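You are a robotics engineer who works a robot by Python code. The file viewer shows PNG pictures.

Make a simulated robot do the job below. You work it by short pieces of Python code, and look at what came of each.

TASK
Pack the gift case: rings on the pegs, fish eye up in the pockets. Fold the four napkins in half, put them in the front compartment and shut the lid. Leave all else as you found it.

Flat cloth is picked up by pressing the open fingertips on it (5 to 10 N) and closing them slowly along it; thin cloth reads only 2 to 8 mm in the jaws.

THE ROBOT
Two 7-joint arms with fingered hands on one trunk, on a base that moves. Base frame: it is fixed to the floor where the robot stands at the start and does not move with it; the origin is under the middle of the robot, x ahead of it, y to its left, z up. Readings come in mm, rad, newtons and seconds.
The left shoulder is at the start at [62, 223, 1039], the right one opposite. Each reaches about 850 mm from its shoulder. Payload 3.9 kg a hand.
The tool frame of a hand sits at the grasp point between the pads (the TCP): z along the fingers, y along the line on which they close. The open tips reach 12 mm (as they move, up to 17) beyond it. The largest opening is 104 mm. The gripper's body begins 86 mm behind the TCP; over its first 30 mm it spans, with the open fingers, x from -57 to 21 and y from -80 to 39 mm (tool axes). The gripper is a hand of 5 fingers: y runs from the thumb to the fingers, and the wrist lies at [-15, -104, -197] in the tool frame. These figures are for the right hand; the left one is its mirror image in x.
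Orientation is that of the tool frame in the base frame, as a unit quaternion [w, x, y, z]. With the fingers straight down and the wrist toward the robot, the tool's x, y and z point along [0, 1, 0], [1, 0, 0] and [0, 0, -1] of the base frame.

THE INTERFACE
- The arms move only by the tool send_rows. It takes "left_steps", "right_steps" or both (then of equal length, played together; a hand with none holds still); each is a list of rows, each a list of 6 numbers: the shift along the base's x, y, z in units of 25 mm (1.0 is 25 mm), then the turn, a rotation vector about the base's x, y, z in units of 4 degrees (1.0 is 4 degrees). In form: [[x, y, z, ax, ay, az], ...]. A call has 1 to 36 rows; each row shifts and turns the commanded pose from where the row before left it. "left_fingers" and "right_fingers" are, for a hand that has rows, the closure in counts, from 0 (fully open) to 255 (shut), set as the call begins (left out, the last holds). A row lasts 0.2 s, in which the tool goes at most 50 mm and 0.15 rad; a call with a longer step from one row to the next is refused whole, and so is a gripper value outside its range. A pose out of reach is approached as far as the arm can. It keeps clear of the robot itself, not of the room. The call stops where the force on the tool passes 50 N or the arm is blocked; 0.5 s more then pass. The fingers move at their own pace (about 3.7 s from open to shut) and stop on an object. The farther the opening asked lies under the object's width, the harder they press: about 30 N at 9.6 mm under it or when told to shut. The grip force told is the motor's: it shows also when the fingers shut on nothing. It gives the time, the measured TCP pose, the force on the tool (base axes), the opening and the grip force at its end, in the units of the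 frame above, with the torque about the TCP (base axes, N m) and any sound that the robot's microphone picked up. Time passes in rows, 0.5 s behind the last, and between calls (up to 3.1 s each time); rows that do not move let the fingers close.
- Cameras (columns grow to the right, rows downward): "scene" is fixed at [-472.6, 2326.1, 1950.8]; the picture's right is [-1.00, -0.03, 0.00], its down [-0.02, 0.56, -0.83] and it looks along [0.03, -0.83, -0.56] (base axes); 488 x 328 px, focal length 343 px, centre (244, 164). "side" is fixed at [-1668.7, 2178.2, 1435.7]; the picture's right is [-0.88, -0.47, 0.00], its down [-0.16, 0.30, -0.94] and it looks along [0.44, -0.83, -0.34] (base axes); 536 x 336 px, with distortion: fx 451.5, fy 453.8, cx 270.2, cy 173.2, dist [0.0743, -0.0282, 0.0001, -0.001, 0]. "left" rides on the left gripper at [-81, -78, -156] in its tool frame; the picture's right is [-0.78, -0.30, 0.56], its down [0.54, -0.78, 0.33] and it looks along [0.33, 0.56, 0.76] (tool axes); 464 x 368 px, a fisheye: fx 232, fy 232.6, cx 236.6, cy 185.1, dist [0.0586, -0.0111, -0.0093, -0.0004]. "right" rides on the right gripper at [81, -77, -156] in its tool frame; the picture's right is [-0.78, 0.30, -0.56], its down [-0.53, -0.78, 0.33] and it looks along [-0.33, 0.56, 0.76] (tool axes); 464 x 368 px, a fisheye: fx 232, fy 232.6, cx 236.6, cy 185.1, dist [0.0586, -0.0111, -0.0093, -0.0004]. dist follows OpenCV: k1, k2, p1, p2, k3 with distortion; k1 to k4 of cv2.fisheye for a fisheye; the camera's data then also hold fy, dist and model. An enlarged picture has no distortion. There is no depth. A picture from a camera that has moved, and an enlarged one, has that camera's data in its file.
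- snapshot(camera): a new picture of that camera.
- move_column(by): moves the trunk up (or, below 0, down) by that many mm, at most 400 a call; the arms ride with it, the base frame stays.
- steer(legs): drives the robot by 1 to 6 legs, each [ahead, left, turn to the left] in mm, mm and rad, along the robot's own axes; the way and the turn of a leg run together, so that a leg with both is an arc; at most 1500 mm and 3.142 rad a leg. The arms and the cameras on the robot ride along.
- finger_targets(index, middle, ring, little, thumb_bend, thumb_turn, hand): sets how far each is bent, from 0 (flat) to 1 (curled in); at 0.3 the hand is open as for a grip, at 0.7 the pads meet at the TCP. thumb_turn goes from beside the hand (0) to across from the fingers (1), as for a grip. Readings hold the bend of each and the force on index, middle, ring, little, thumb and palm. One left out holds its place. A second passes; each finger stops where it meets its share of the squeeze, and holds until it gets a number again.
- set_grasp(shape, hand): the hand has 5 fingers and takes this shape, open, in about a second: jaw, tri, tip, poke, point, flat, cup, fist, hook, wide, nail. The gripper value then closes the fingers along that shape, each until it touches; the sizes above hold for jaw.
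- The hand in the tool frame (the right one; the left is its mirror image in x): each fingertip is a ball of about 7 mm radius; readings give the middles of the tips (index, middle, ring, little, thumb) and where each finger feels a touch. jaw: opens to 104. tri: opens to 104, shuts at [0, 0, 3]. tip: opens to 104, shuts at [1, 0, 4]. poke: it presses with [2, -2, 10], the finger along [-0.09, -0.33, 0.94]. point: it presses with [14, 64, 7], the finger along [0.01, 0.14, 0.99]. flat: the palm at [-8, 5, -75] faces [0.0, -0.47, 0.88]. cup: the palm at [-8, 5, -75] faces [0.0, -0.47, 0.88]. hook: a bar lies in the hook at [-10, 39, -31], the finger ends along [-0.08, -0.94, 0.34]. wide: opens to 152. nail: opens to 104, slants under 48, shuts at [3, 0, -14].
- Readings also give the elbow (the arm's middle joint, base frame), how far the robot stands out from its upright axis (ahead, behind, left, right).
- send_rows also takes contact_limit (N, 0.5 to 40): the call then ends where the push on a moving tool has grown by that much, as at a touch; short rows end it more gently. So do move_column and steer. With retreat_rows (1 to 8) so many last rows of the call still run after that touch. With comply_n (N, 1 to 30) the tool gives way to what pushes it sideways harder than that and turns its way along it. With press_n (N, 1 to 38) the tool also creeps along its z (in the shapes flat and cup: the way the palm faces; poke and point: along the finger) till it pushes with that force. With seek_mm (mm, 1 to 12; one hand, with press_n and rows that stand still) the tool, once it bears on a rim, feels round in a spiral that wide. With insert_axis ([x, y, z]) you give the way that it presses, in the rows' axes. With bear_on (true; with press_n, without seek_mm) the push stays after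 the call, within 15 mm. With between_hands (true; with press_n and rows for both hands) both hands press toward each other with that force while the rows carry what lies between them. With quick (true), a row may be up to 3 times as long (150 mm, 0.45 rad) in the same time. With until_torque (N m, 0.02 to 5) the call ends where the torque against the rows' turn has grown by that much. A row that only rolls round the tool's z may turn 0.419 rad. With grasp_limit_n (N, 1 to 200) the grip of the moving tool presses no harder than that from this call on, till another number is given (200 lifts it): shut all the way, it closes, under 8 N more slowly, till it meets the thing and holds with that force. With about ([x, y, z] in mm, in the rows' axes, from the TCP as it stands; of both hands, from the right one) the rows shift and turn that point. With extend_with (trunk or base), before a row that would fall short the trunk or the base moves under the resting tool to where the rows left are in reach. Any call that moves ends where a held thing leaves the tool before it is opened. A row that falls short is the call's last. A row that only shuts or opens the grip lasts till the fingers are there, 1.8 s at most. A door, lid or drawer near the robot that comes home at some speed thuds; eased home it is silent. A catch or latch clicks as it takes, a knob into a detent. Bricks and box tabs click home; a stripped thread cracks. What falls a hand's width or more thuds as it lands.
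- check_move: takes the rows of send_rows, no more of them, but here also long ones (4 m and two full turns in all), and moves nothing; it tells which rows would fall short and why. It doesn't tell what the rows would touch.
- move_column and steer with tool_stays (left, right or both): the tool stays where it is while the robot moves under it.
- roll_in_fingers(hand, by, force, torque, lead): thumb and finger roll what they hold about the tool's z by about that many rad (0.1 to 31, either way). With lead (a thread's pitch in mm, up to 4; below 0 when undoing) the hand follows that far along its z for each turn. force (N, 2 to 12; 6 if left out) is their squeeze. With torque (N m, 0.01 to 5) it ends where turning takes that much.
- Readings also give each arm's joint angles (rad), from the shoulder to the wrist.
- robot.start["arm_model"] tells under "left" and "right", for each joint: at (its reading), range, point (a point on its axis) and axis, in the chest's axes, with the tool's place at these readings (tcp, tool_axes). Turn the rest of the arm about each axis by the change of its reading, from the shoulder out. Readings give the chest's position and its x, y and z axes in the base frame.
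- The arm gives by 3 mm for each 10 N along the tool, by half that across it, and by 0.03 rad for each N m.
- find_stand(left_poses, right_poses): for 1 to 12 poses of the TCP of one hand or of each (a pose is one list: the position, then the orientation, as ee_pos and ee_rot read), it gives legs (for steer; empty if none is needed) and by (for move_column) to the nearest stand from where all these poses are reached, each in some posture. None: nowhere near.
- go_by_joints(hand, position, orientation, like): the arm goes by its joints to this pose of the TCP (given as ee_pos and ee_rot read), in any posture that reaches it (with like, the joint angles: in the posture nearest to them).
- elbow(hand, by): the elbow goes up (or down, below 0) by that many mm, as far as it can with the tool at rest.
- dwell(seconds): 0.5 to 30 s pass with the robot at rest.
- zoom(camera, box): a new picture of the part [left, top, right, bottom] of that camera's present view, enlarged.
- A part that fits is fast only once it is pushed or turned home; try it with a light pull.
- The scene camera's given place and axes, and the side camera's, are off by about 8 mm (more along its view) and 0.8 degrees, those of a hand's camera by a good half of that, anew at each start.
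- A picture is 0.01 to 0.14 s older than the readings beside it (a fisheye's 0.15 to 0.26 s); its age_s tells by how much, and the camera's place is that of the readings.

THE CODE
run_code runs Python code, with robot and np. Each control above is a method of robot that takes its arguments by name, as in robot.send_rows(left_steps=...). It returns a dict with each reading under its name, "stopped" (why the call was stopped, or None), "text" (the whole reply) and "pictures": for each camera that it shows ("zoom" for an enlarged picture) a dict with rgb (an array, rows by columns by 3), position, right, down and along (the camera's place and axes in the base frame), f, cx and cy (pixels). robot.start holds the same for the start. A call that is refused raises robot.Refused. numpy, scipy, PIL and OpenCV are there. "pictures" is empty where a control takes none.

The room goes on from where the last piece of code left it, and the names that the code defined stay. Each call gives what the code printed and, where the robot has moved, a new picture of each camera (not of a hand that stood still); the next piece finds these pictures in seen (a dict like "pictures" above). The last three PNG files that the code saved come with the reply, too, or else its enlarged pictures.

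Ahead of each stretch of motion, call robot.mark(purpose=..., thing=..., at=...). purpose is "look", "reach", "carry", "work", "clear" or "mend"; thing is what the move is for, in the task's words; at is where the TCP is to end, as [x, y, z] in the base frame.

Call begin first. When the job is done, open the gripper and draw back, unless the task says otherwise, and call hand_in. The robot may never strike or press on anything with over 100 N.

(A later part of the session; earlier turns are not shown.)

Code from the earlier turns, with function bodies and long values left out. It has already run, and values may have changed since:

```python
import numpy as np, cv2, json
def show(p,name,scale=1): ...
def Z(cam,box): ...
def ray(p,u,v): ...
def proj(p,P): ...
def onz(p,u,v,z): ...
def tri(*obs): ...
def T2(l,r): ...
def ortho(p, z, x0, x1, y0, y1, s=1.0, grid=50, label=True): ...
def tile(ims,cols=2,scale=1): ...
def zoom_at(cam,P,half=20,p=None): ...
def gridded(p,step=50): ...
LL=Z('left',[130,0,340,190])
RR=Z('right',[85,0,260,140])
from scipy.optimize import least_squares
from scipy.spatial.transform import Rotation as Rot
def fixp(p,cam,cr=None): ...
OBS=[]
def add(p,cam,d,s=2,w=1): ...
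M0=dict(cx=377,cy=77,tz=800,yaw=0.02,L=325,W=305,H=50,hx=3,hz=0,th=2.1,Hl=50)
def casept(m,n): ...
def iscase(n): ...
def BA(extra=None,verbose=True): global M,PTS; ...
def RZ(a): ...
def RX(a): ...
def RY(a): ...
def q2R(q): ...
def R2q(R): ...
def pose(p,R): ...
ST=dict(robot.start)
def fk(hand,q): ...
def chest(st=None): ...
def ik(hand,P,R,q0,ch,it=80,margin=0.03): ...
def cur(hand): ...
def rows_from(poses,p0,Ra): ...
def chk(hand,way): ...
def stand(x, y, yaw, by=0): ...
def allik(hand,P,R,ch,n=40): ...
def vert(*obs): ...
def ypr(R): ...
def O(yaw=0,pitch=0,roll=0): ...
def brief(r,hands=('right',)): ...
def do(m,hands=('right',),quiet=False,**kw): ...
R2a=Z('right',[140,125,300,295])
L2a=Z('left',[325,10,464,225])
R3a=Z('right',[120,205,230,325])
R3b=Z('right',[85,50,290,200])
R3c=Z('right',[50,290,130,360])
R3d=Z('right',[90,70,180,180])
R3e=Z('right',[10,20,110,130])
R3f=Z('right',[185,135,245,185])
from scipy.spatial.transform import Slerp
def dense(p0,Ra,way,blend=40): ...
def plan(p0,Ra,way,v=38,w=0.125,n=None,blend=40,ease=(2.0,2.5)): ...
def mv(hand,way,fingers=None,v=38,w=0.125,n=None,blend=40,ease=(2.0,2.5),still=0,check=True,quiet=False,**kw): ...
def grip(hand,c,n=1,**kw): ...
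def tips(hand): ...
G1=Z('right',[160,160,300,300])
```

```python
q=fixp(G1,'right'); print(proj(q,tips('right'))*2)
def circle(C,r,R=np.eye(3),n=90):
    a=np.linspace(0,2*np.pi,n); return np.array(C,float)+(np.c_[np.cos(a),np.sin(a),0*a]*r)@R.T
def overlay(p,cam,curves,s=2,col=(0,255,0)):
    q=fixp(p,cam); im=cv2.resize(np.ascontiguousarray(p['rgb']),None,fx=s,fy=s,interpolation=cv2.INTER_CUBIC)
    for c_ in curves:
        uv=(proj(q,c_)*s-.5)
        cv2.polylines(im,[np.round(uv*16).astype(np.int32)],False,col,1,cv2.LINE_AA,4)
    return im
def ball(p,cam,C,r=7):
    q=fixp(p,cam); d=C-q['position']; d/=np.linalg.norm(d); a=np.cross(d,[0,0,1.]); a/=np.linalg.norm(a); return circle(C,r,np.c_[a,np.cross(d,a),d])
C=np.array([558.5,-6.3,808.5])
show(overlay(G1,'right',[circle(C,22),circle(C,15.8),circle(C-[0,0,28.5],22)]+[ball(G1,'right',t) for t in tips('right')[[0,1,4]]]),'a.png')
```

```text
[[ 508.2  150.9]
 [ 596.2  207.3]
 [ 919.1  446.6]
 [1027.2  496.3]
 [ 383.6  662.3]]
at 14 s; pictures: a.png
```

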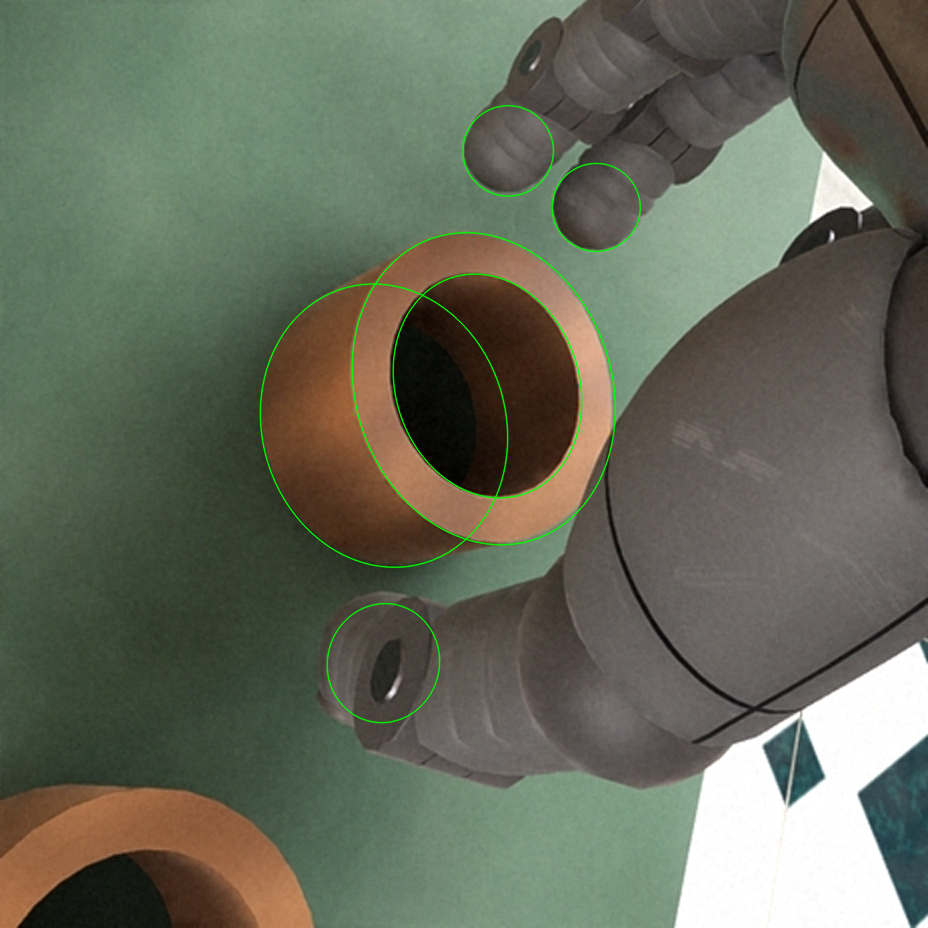

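```python
r=mv('right',[([559.0,-6.4,802.5],O(0))],fingers=185,n=2,still=4,grasp_limit_n=10)
print(ST['right_fingertips']); print(r['text'].split('\n')[-3:])
G2=Z('right',[180,170,280,270])
show(overlay(G2,'right',[circle(C,22),circle(C,15.8),circle(C-[0,0,28.5],22)]),'a.png')
```

```text
t=15.5 stop=None base=[41.8, 452.4, 0.0]
  right p=[559.4, -5.7, 803.2] ypr=[0.2 0.  0.3] F=[0.1, 0.1, 1.4] open=35.8 grip=9.5 ff=[4.7, 5.3, 0.1, 0.0, 10.1, 0.0] elbow=[162.0, -96.0, 1030.0] q=[1.57, 1.44, -1.48, 1.76, 1.29, -0.87, 0.41]
  extra {'left_mean force': [0.3, 0.39, 0.19], 'right_mean force': [0.15, -0.03, 1.22], 'right_touch': [[7.3, 18.7, 3.4], [-9.1, 20.0, 3.9], None, None, [0.5, -23.3, 3.6]], "right joints allow a turn about the tool's z of": [2.967, -2.793]}
[[7.8, 22.5, 3.9], [-8.8, 25.7, 3.8], [-23.9, -7.9, -62.6], [-35.8, -7.0, -66.7], [0.5, -28.3, 3.3]]
['stands out: [580.0, 430.0, 550.0, 610.0]', 'chest position: [63.3, 449.2, 1046.5]', 'chest axes: [[0.9834, -0.0015, -0.1815], [0.0017, 1.0, 0.0006], [0.1815, -0.0009, 0.9834]]']
at 16 s; pictures: scene, right, side, a.png
```

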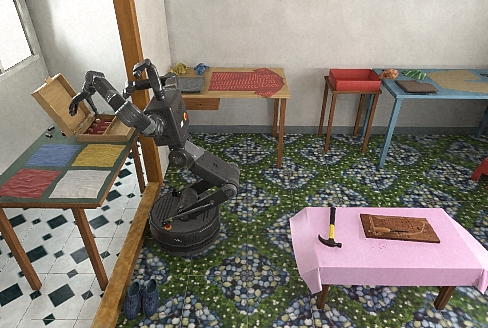

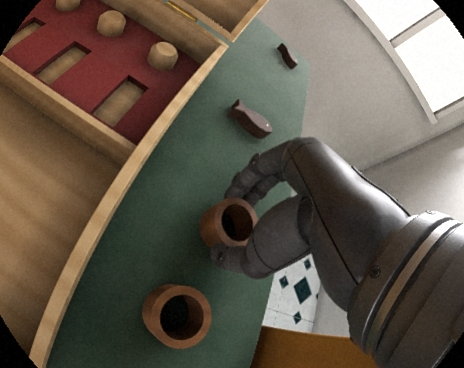

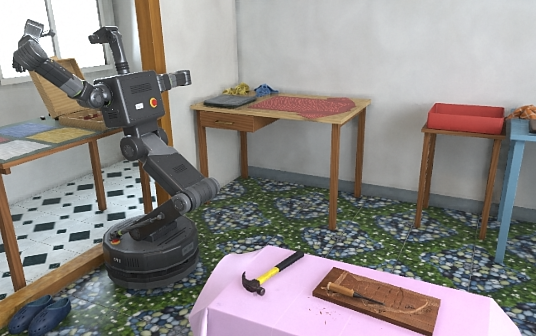

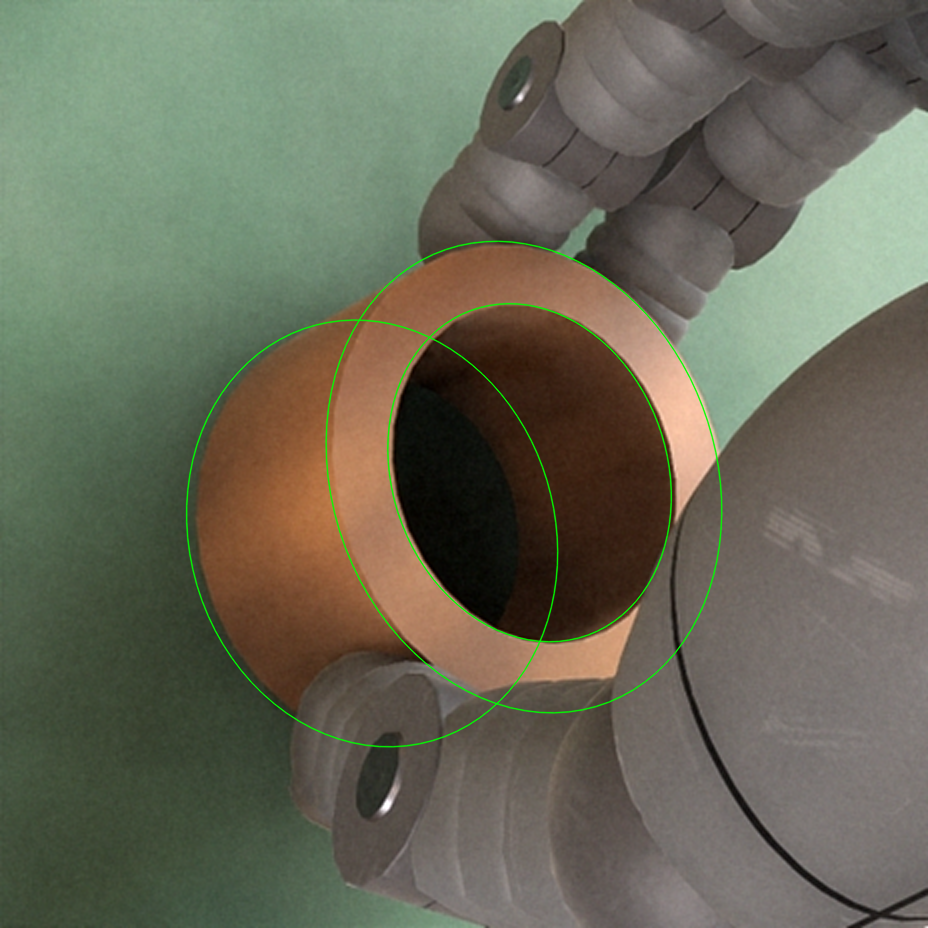

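```python
from scipy.ndimage import map_coordinates, gaussian_filter
def edgefit(p,cam,model,x0,sig,srch=(10,6,3,3),thr=2.5):
    """model(x)->list of (N,3) polylines; fits x to colour edges"""
    q=fixp(p,cam); im=np.stack([gaussian_filter(p['rgb'][...,k].astype(float),.8) for k in range(3)],-1)
    x=np.array(x0,float); H,W=im.shape[:2]
    for S in srch:
        U=[];N=[]
        for c_ in model(x):
            uv=proj(q,c_); t=np.gradient(uv,axis=0); t/=np.linalg.norm(t,axis=1)[:,None]+1e-9; U.append(uv); N.append(np.c_[-t[:,1],t[:,0]])
        U=np.vstack(U);N=np.vstack(N); o=np.arange(-S-1,S+1.01,.25)
        pts=U[:,None]+o[None,:,None]*N[:,None]-.5
        val=np.stack([map_coordinates(im[...,k],[pts[...,1],pts[...,0]],order=1,mode='nearest') for k in range(3)],-1)
        g=np.linalg.norm(val[:,8:]-val[:,:-8],axis=-1)/2; oo=o[4:-4]
        k=(g*np.exp(-.5*(oo/(S*1.0))**2)).argmax(1); gm=g[np.arange(len(k)),k]
        ok=(gm>thr)&(k>0)&(k<len(oo)-1)&(U>2).all(1)&(U[:,0]<W-2)&(U[:,1]<H-2); tgt=U+oo[k][:,None]*N
        def res(y):
            uv=np.vstack([proj(q,c_) for c_ in model(y)]); return np.r_[(((uv-tgt)*N).sum(1))[ok],(y-x0)/sig]
        s_=least_squares(res,x,loss='cauchy',f_scale=1.0); x=s_.x
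    rr=np.abs(res(x)[:-len(x)]); return x,(int(ok.sum()),len(ok),round(float(np.median(rr)),2))
RO,RI,RH=21.8,15.8,28.2
def ringmodel(p,cam):
    cp=fixp(p,cam)['position']
    def f(x):
        R=Rot.from_rotvec([np.radians(x[3]),np.radians(x[4]),0]).as_matrix(); C=x[:3]
        d=R.T@(cp-C); a0=np.arctan2(d[1],d[0]); a=a0+np.linspace(-1.35,1.35,40)
        bot=C+np.c_[RO*np.cos(a),RO*np.sin(a),-RH+0*a]@R.T
        return [circle(C,RO,R,60),circle(C,RI,R,60),bot]
    return f
def fitring(C0,held=True,half=None,name='a.png'):
    sn=robot.snapshot(camera='right')['pictures']['right']; d=np.linalg.norm(C0-sn['position'])
    p=zoom_at('right',np.array(C0)-[0,0,10],half or int(232*42/d),fixp(sn,'right'))
    m=ringmodel(p,'right'); x,info=edgefit(p,'right',m,np.r_[C0,0,0],np.array([3,3,1.5,2,2]) if held else np.array([8,8,.05,.02,.02]),srch=(14,8,4,3))
    return x,info,p,m
yawc=M['yaw']; ex=np.array([np.cos(yawc),np.sin(yawc),0]); ey=np.array([-np.sin(yawc),np.cos(yawc),0])
def pegtop(p,cam,C0):
    return edgefit(p,cam,lambda x:[circle(x[:3],x[3],n=60)],np.r_[C0,11],np.array([4,4,.02,1]),srch=(6,3,3),thr=1.5)
for P0 in ([679.8,135.5,810],[677.7,207.8,810]): print(pegtop(R3d,'right',P0))
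p,R=cur('right'); offR=R.T@(np.array([558.5,-6.6,808.3])-p); print('ring in tool',offR)
PEG={4:np.array([679.8,135.5,810])}
for i in (3,2,1): PEG[i]=PEG[4]+ey*72.3*(4-i)
Rp=O(50); Tp=PEG[4]+[0,0,RH+16]-Rp@offR
robot.mark(purpose='carry',thing='first ring',at=[float(v) for v in Tp-[0,0,30]])
r=mv('right',[([560,-4,885],O(0),35),([Tp[0]-4,Tp[1]-4,890],O(46),25),(Tp,Rp)],v=30)
p,R=cur('right'); x,info,pz,m=fitring(p+R@offR); print(x,info,'in tool',R.T@(x[:3]-p))
show(overlay(pz,'right',m(x)+[circle(PEG[4],11),circle(PEG[4]-[0,0,18],15)]),'a.png')
```

```text
(array([679.9, 135.4, 810. ,  11.1]), (59, 60, 0.22))
(array([677.7, 207.8, 810. ,  11.1]), (60, 60, 0.24))
ring in tool [-0.9 -0.9 -5.1]
t=19.5 stop=None base=[41.8, 452.4, 0.0]
  right p=[679.3, 136.3, 849.5] ypr=[50.  -0.  -0.3] F=[0.2, 0.0, -0.1] open=36.0 grip=10.4 ff=[4.5, 5.4, 0.0, 0.1, 10.1, 0.0] elbow=[326.0, -13.0, 1022.0] q=[1.66, 0.88, -1.37, 1.15, 1.85, -1.14, -0.68]
  extra {'right_touch': [[8.4, 18.7, 4.2], [-8.2, 20.7, 3.4], None, None, [-0.3, -23.7, 3.3]], "right joints allow a turn about the tool's z of": [3.142, -0.698]}
[680.8 135.1 854.2   0.6   0.1] (142, 160, 0.24) in tool [-1.9  0.  -4.7]
at 20 s; pictures: scene, right, side, a.png
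```

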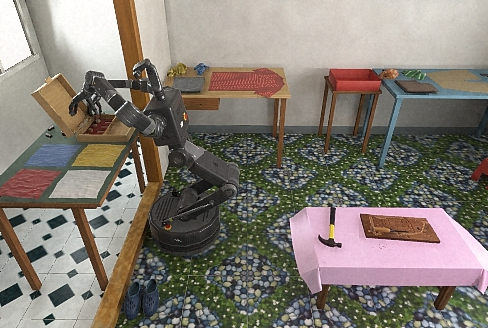

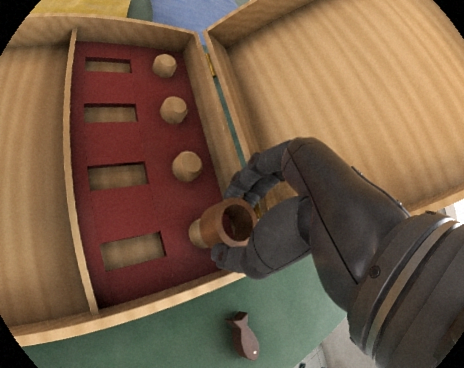

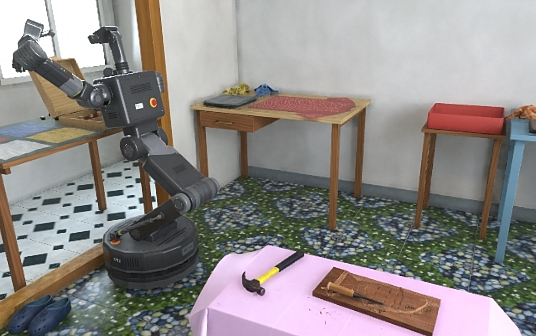

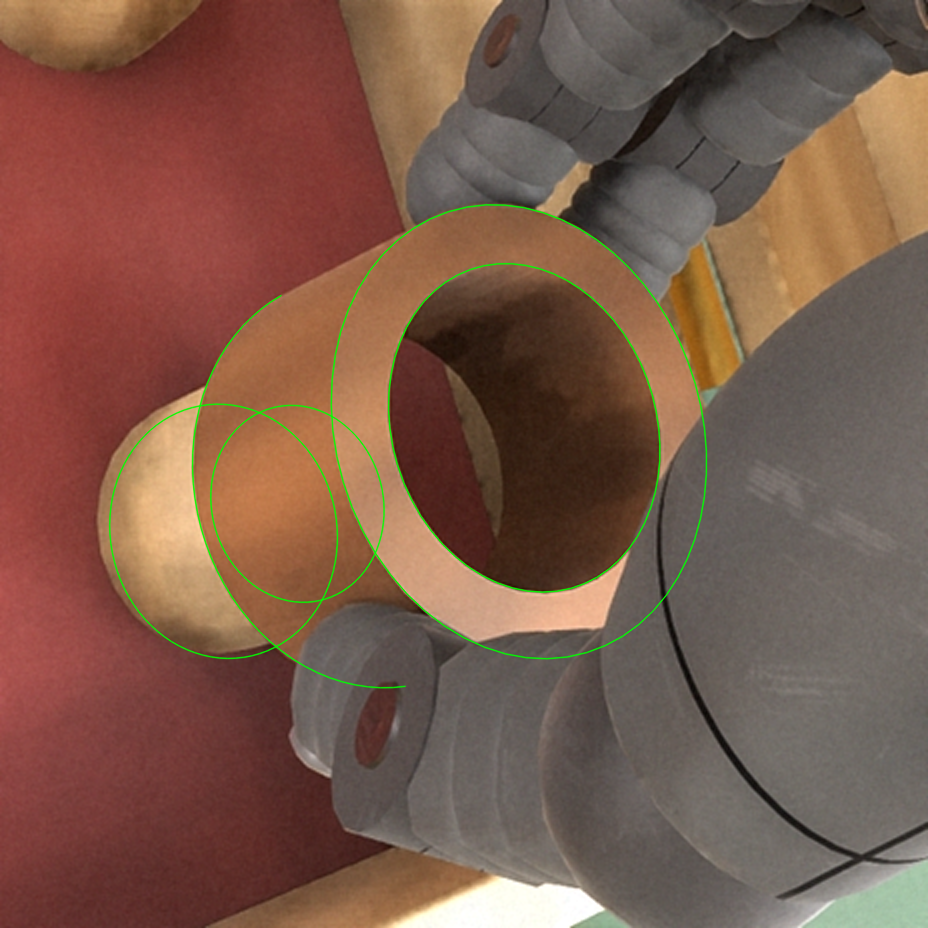

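```python
R4a=Z('right',[80,140,215,280]); R4b=Z('right',[70,40,205,140])
show(R4a,'a.png',2); show(R4b,'b.png',2)
for i,pp in ((3,R4a),(2,R4b),(1,R4b)): print(i,PEG[i],pegtop(pp,'right',PEG[i]))
cp=fixp(pz,'right')['position']
def basem(x):
    a0=np.arctan2(cp[1]-x[1],cp[0]-x[0]); a=a0+np.linspace(-1.2,1.2,40); return [x[:3]+np.c_[x[3]*np.cos(a),x[3]*np.sin(a),0*a]]
print(edgefit(pz,'right',basem,np.r_[PEG[4]-[0,0,18],15],np.array([4,4,.02,.05])))
print(edgefit(R4a,'right',basem,np.r_[PEG[3]-[0,0,18],15],np.array([4,4,.02,.05]),srch=(6,3,3)))
for n in ['k3a','k3b','k4a','k4b','k4d']: print(n,proj(fixp(R4a,'right'),PTS[n])*2)
for n in ['k1a','k1b','k2a','k2b']: print(n,proj(fixp(R4b,'right'),PTS[n])*2)
```

```text
3 [677.7 207.8 810. ] (array([676.8, 209.1, 810. ,  11.2]), (57, 60, 0.2))
2 [675.5 280.  810. ] (array([674.8, 281.5, 810. ,  11.1]), (58, 60, 0.19))
1 [673.4 352.3 810. ] (array([672.8, 354.2, 810. ,  11.1]), (59, 60, 0.24))
(array([678.5, 136.5, 792. ,  15. ]), (40, 40, 0.23))
(array([676.6, 209. , 792. ,  15. ]), (40, 40, 0.23))
k3a [525.4 162.6]
k3b [556.8 291.2]
k4a [616.5 558.3]
k4b [651.2 704.4]
k4d [231.2 839.2]
k1a [496.8 361.3]
k1b [517.6 448. ]
k2a [558.7 628.5]
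k2b [582.6 726.5]
at 20 s; pictures: a.png, b.png
```

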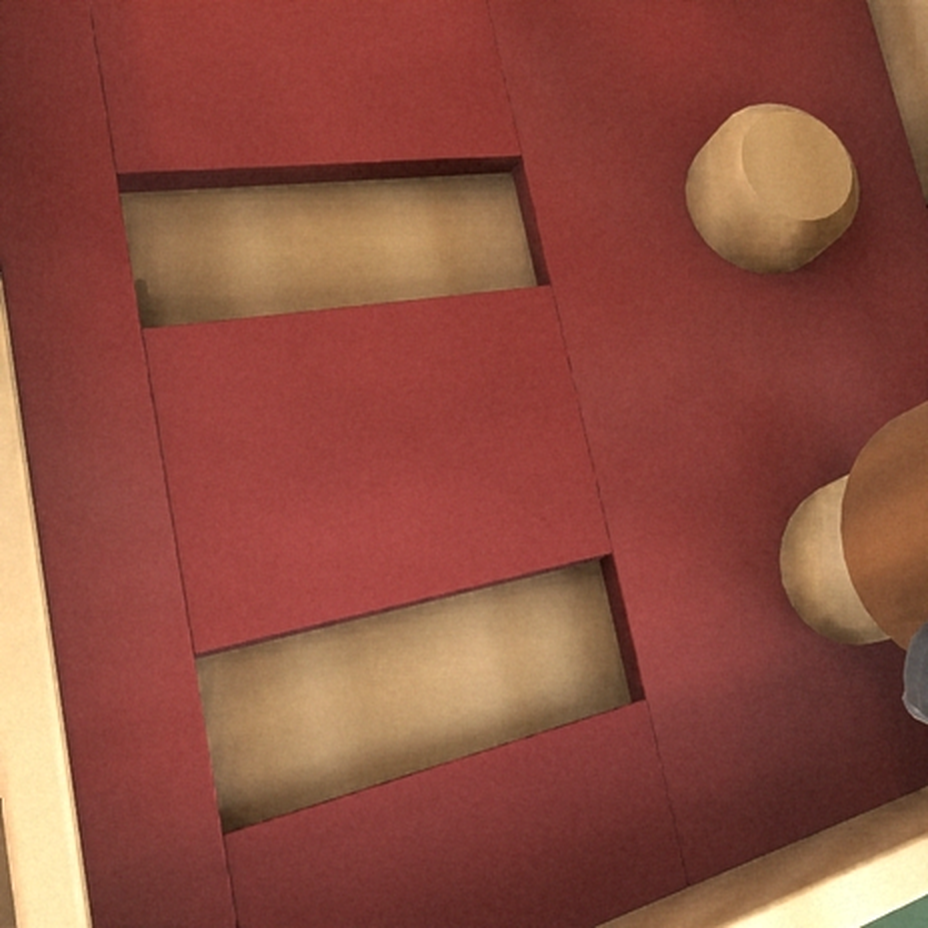

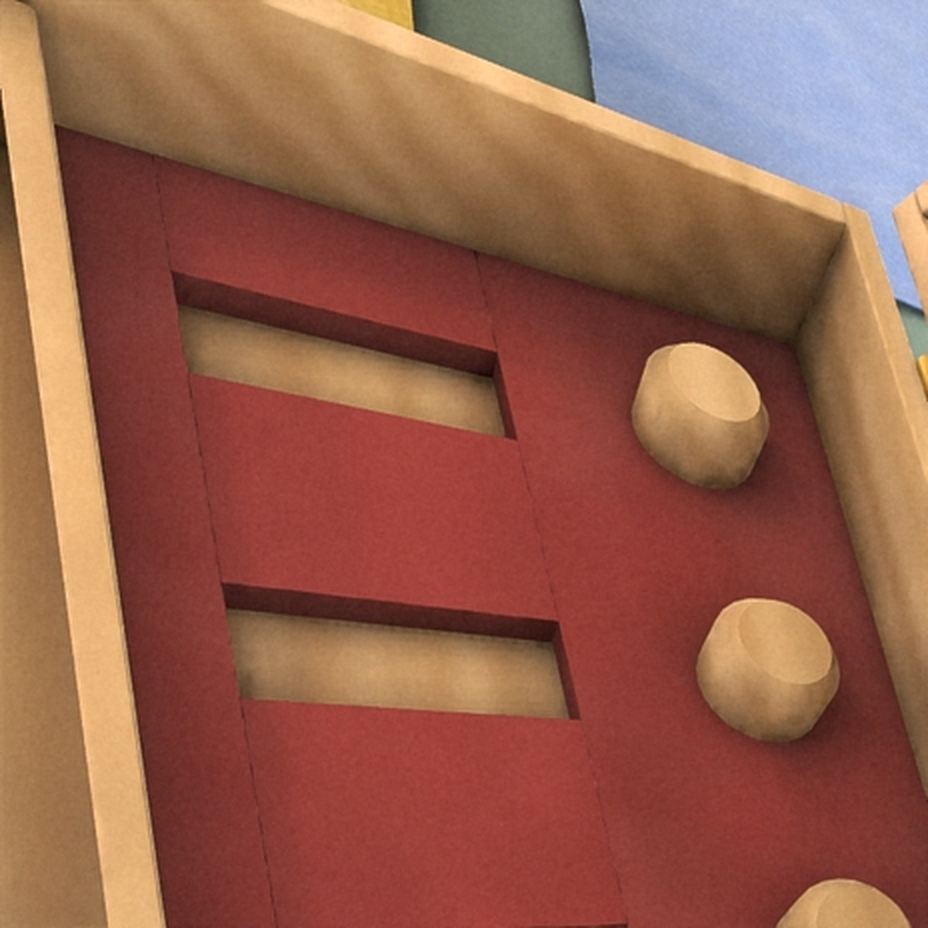

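```python
R4obs=[(R4a,dict(k3a=(521,155),k3b=(551,285),k4a=(609,553),k4b=(645,699),k4d=(222,833))),(R4b,dict(k1a=(497,352),k1b=(517,439),k2a=(558,621),k2b=(580,719),cBL=(868,211)))]
PEGv={4:np.array([678.6,136.6,810]),3:np.array([676.7,209.0,810]),2:np.array([674.8,281.4,810]),1:np.array([672.8,353.9,810])}
p,R=cur('right'); d=PEGv[4]-x[:3]; d[2]=0
r=mv('right',[(p+d+[0,0,-10],R,4),(p+d+[0,0,-33.5],R)],v=5,ease=(1,1.5),contact_limit=4)
p,R=cur('right'); x,info,pz,m=fitring(p+R@np.array([-1.9,0,-4.7])); print(x,info,'in tool',R.T@(x[:3]-p))
show(overlay(pz,'right',m(x)),'a.png')
```

```text
t=21.5 stop=stopped in row 8 (right hand): the force on the tool changed by as much as was asked; the commanded pose now lies on the row's line, as far along as the tool got base=[41.8, 452.4, 0.0]
  right p=[677.4, 137.8, 824.7] ypr=[50.1  0.1 -0.2] F=[-0.5, 0.3, -1.4] open=36.2 grip=9.7 ff=[4.1, 10.2, 0.0, 0.0, 9.7, 0.1] elbow=[323.0, -14.0, 1011.0] q=[1.6, 0.88, -1.36, 1.17, 1.84, -1.09, -0.69]
  extra {'right_touch': [[6.7, 17.8, 3.9], [-8.0, 20.3, 4.1], None, None, [-1.1, -22.6, 2.9]], "right joints allow a turn about the tool's z of": [3.142, -0.698], 'stopped in row 8 (right hand)': "the force on the tool changed by as much as was asked; the commanded pose now lies on the row's line, as far along as the tool got"}
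[678.2 136.7 829.7  -1.6  -3.1] (139, 160, 0.24) in tool [-1.3 -0.3 -5. ]
at 22 s; pictures: scene, right, side, a.png
```

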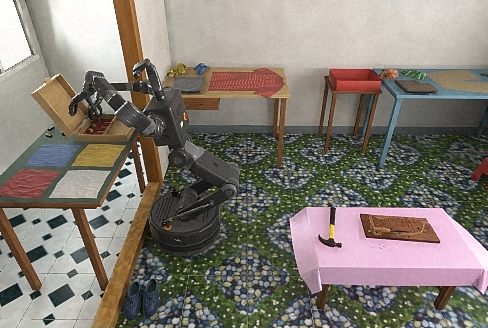

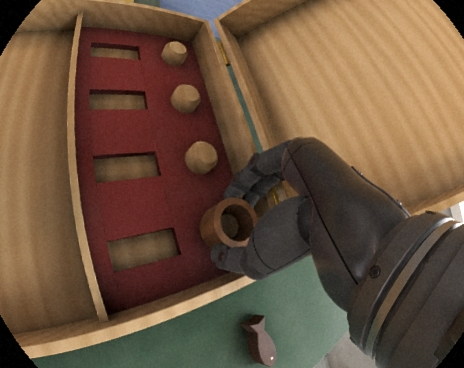

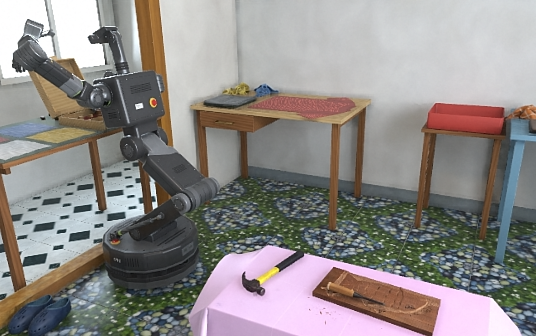

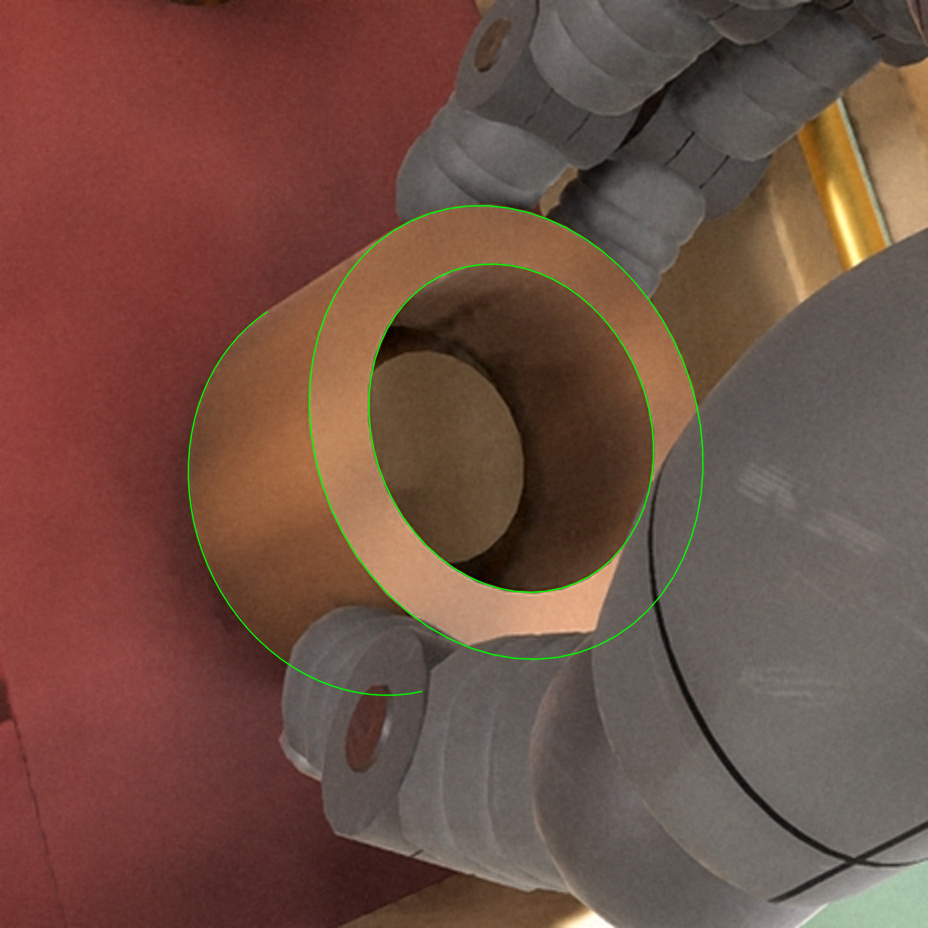

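```python
def path_rows(hand,pieces):
    """pieces: list of ('hold',n) or (way,kwargs)"""
    p0,Ra=cur(hand); ps=[]; pc,Rc=p0,Ra
    for w_,k in pieces:
        ps+= [(pc,Rc)]*k if isinstance(w_,str) else plan(pc,Rc,w_,**k)
        pc,Rc=ps[-1]
    return rows_from(ps,p0,Ra)
def go(hand,pieces,fingers=None,check=True,**kw):
    rows=path_rows(hand,pieces); assert len(rows)<=36,len(rows)
    if check:
        t=robot.check_move(**{hand+'_steps':rows})['text']
        if 'every row is in reach' not in t: raise RuntimeError(t)
    a={hand+'_steps':rows}
    if fingers is not None: a[hand+'_fingers']=int(fingers)
    return do('send_rows',hands=(hand,),**a,**kw)
p,R=cur('right')
robot.mark(purpose='clear',thing='first ring',at=[float(p[0]-4),float(p[1]),875.])
r=go('right',[([(p+[-1.8,-1.2,0.5],R)],dict(n=1)),('hold',2),([(p+[-2,-1.2,25],R,10),(p+[-6,-2,52],R)],dict(v=16))],fingers=144)
x,info,pz,m=fitring(PEGv[4]+[0,0,10.5]); print(x,info)
show(overlay(pz,'right',m(x)),'a.png')
```

```text
t=23.7 stop=None base=[41.8, 452.4, 0.0]
  right p=[671.4, 135.8, 877.6] ypr=[50.  -0.  -0.3] F=[0.1, 0.1, 0.1] open=44.8 grip=0.2 ff=[0.0, 0.1, 0.1, 0.0, 0.0, 0.0] elbow=[321.0, -17.0, 1030.0] q=[1.68, 0.9, -1.32, 1.19, 1.82, -1.2, -0.63]
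  extra {"right joints allow a turn about the tool's z of": [3.142, -0.873]}
[679.2 134.9 823.6   0.   -0.3] (157, 160, 0.23)
at 24 s; pictures: scene, right, side, a.png
```

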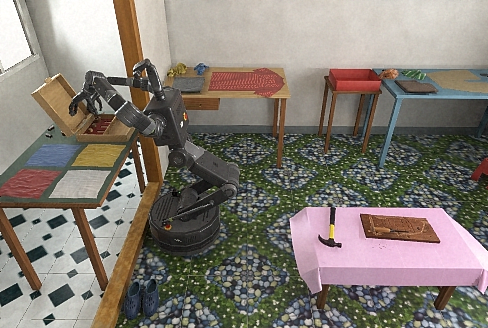

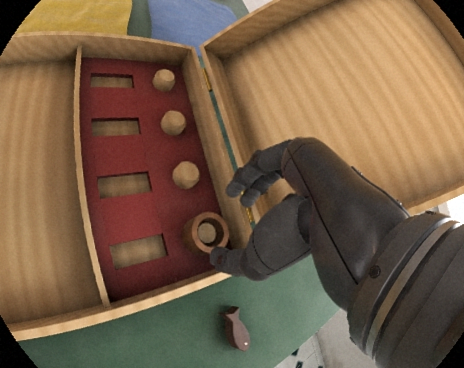

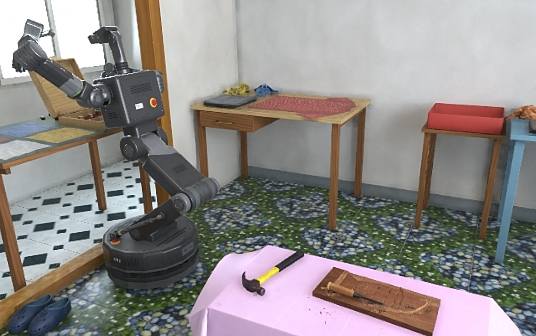

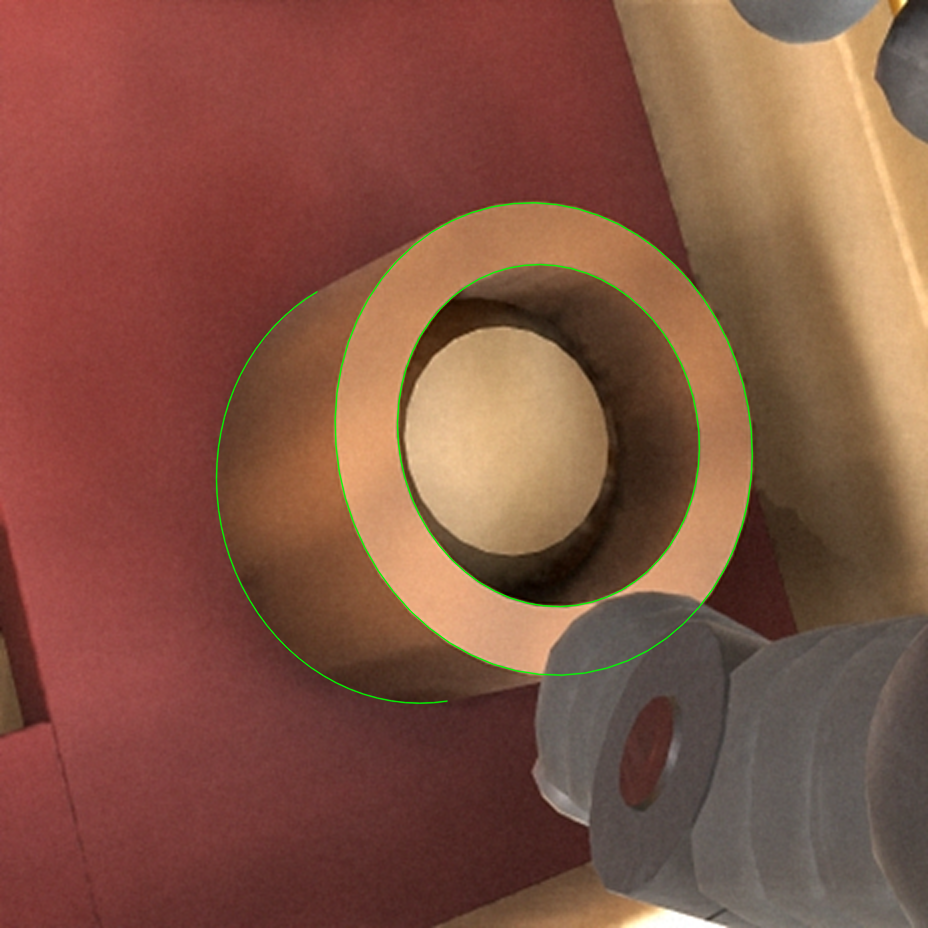

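```python
print('peg4 top in ring',pegtop(pz,'right',PEGv[4]))
R5a=Z('right',[90,150,235,290]); R5b=Z('right',[75,55,205,150])
for i,pp in ((3,R5a),(2,R5b),(1,R5b)): print(i,PEGv[i],pegtop(pp,'right',PEGv[i]))
show(overlay(R5a,'right',[circle(PEGv[4]+[0,0,10.3],RO),circle(PEGv[4]-[0,0,18],RO)]),'a.png')
show(Z('scene',[88,110,118,130]),'b.png',2)
show(Z('side',[75,100,120,130]),'c.png',2)
```

```text
peg4 top in ring (array([678.9, 136.9, 810. ,  10.7]), (46, 60, 1.0))
3 [676.7 209.  810. ] (array([678.3, 209.4, 810. ,  12.3]), (58, 60, 0.65))
2 [674.8 281.4 810. ] (array([677.3, 281.4, 810. ,  11.2]), (55, 60, 0.21))
1 [672.8 353.9 810. ] (array([674.8, 354.1, 810. ,  11.3]), (59, 60, 0.17))
at 24 s; pictures: a.png, b.png, c.png
```

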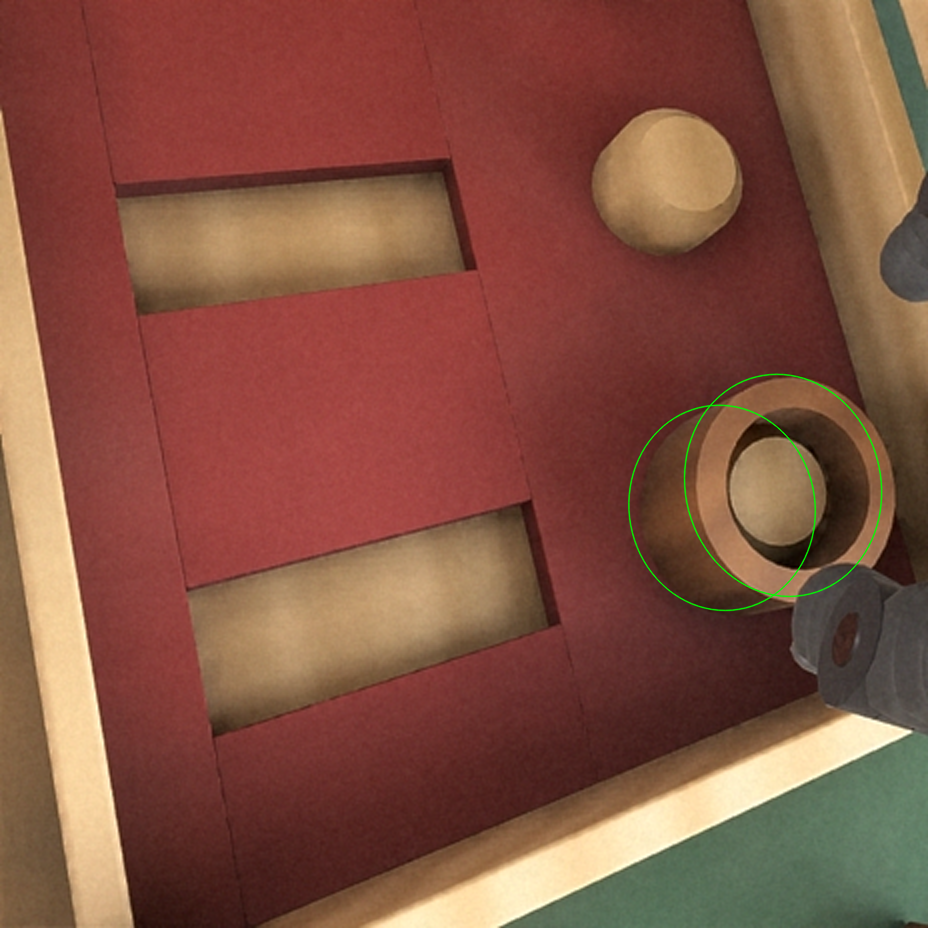

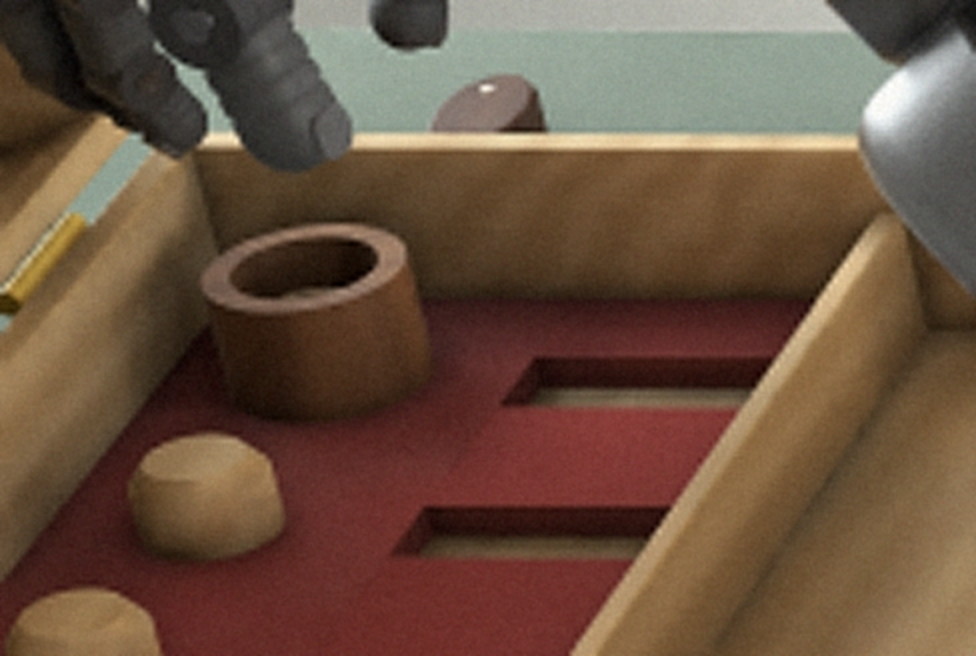

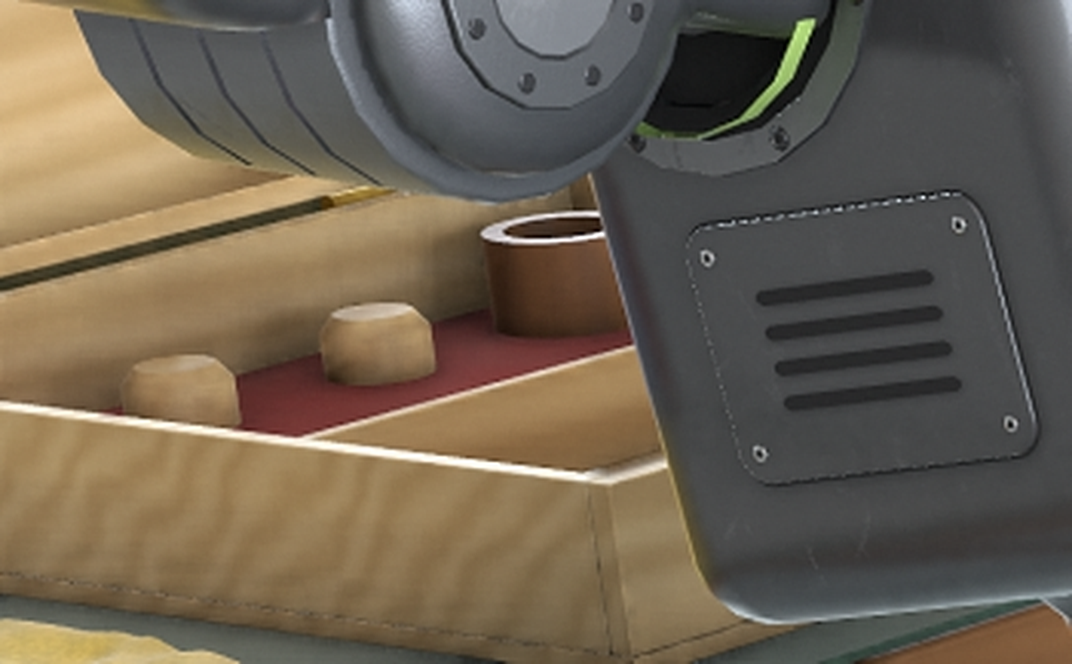

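```python
CB=np.array([474.5,7.8,808.3])
robot.mark(purpose='reach',thing='second ring',at=[475.,8.,803.])
r=mv('right',[([490,15,872],O(3),40),([475.2,8,835],O(0),12),([475.2,8,802.7],O(0))],fingers=100,v=32,ease=(2,4))
x,info,pz,m=fitring(CB,held=False); print(x,info)
assert np.linalg.norm(x[:2]-cur('right')[0][:2])<4
r=grip('right',185,n=5)
assert 33<r['right_opening']<39
Rp=O(75); Tp=PEGv[3]+[1,0,RH+14]-Rp@np.array([-1,-.5,-5])
robot.mark(purpose='carry',thing='second ring',at=[float(v) for v in Tp-[0,0,30]])
r=mv('right',[([477,12,885],O(2),35),([Tp[0]-5,Tp[1]-5,888],O(72),25),(Tp,Rp)],v=34)
p,R=cur('right'); x,info,pz,m=fitring(p+R@offR); print(x,info,'in tool',R.T@(x[:3]-p))
cp=fixp(pz,'right')['position']
xb,ib=edgefit(pz,'right',basem,np.r_[PEGv[3]-[0,0,18],15],np.array([4,4,.02,.05]),srch=(14,8,4,3)); print(xb,ib)
show(overlay(pz,'right',m(x)+basem(xb)),'a.png')
```

```text
t=27.4 stop=None base=[41.8, 452.4, 0.0]
  right p=[475.2, 7.8, 802.5] ypr=[-0.2  0.1  0.2] F=[0.0, 0.1, 0.1] open=61.0 grip=0.0 ff=[0.0, 0.1, 0.0, 0.0, 0.0, 0.1] elbow=[86.0, -101.0, 1047.0] q=[1.5, 1.68, -1.48, 2.06, 1.22, -0.83, 0.52]
  extra {"right joints allow a turn about the tool's z of": [2.443, -3.316]}
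[474.8   7.6 808.3  -0.   -0. ] (153, 160, 0.26)
t=29.1 stop=None base=[41.8, 452.4, 0.0]
  right p=[475.2, 7.8, 802.6] ypr=[-0.2  0.1  0.2] F=[-0.1, 0.0, 0.2] open=38.8 grip=9.4 ff=[3.8, 4.4, 0.0, 0.1, 8.3, 0.0] elbow=[86.0, -101.0, 1047.0] q=[1.5, 1.68, -1.48, 2.06, 1.21, -0.83, 0.52]
  extra {'left_mean force': [0.14, 0.19, 0.01], 'right_mean force': [-0.01, 0.07, 0.13], 'right_touch': [[7.4, 22.6, 4.5], [-8.6, 21.9, 3.8], None, None, [-0.2, -21.0, 3.1]], "right joints allow a turn about the tool's z of": [2.443, -3.316]}
t=32.8 stop=None base=[41.8, 452.4, 0.0]
  right p=[677.5, 210.0, 846.6] ypr=[74.9 -0.3 -0.4] F=[0.3, -0.5, -0.2] open=37.8 grip=9.8 ff=[3.8, 4.5, 0.0, 0.0, 8.3, 0.0] elbow=[368.0, 37.0, 1019.0] q=[1.66, 0.68, -1.34, 0.99, 1.96, -1.33, -1.05]
  extra {'right_touch': [[6.5, 21.9, 3.7], [-8.0, 21.3, 3.6], None, None, [-0.6, -21.5, 2.8]], "right joints allow a turn about the tool's z of": [3.491, -0.524]}
[678.8 211.9 852.2  -0.7  -2.5] (140, 160, 0.23) in tool [-0.8  2.1 -5.6]
[678.4 208.8 792.   15. ] (40, 40, 0.23)
at 33 s; pictures: scene, right, side, a.png
```

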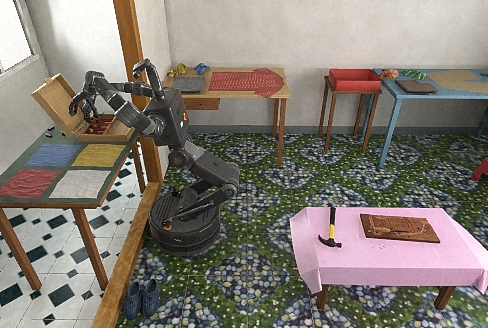

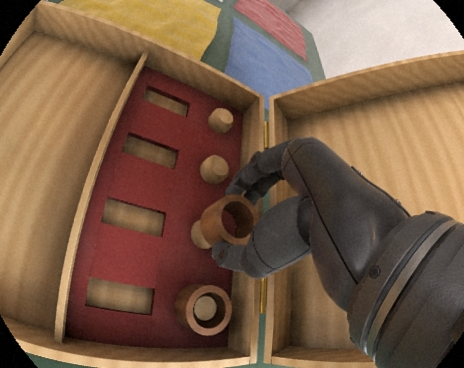

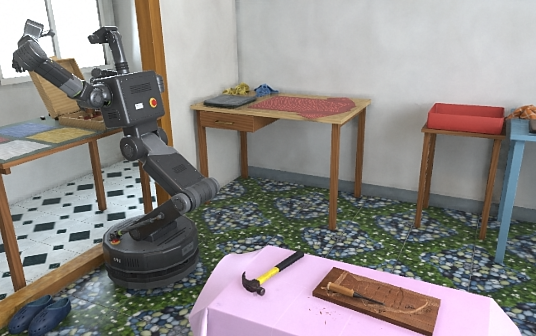

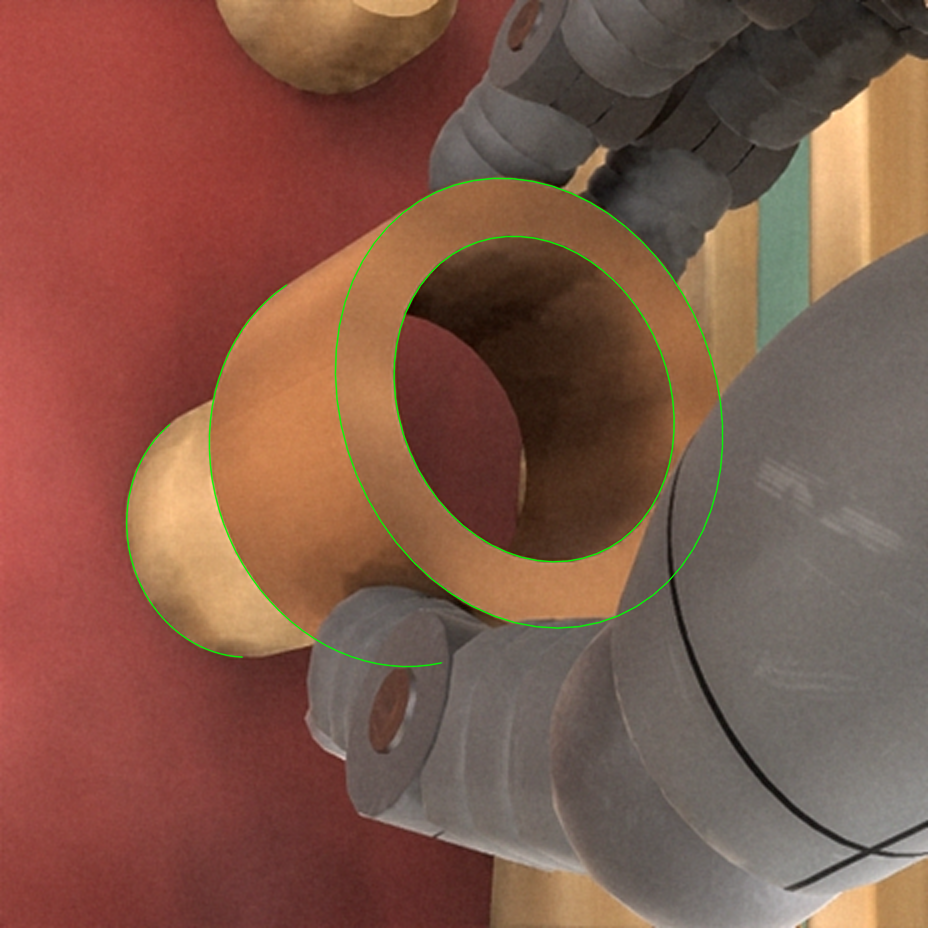

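```python
def lower_ring(x,peg,ztop=821.5,gain=.8):
    p,R=cur('right'); Rc=Rot.from_rotvec(-gain*np.radians([x[3],x[4],0])).as_matrix(); R2=Rc@R
    off=Rc@(x[:3]-p)
    a=np.array([peg[0],peg[1],x[2]-8])-off; b=np.array([peg[0],peg[1],ztop])-off
    return mv('right',[(a,R2,4),(b,R2)],v=5,ease=(1,1.5),contact_limit=4)
r=lower_ring(x,xb)
p,R=cur('right'); x,info,pz,m=fitring(p+R@np.array([-.8,2,-5.6])); print(x,info,'in tool',R.T@(x[:3]-p)); print(ST['right_fingertips'])
show(overlay(pz,'right',m(x)),'a.png')
```

```text
t=35.4 stop=None base=[41.8, 452.4, 0.0]
  right p=[675.8, 207.1, 816.0] ypr=[74.9 -0.1  1.8] F=[0.2, 0.0, 0.6] open=37.5 grip=10.0 ff=[4.1, 4.5, 0.1, 0.1, 8.1, 0.0] elbow=[371.0, 42.0, 1004.0] q=[1.6, 0.66, -1.33, 0.94, 1.96, -1.33, -1.1]
  extra {'right_touch': [[7.3, 20.8, 4.2], [-7.0, 21.4, 4.7], None, None, [-0.7, -21.4, 3.9]], "right joints allow a turn about the tool's z of": [3.316, -0.349]}
[677.  208.9 822.1  -0.1  -0.2] (134, 160, 0.24) in tool [-0.5  2.  -6.1]
[[8.1, 25.1, 3.9], [-9.0, 27.2, 3.8], [-25.5, -4.7, -65.5], [-36.9, -6.0, -71.2], [-0.1, -25.7, 2.5]]
at 35 s; pictures: scene, right, side, a.png
```

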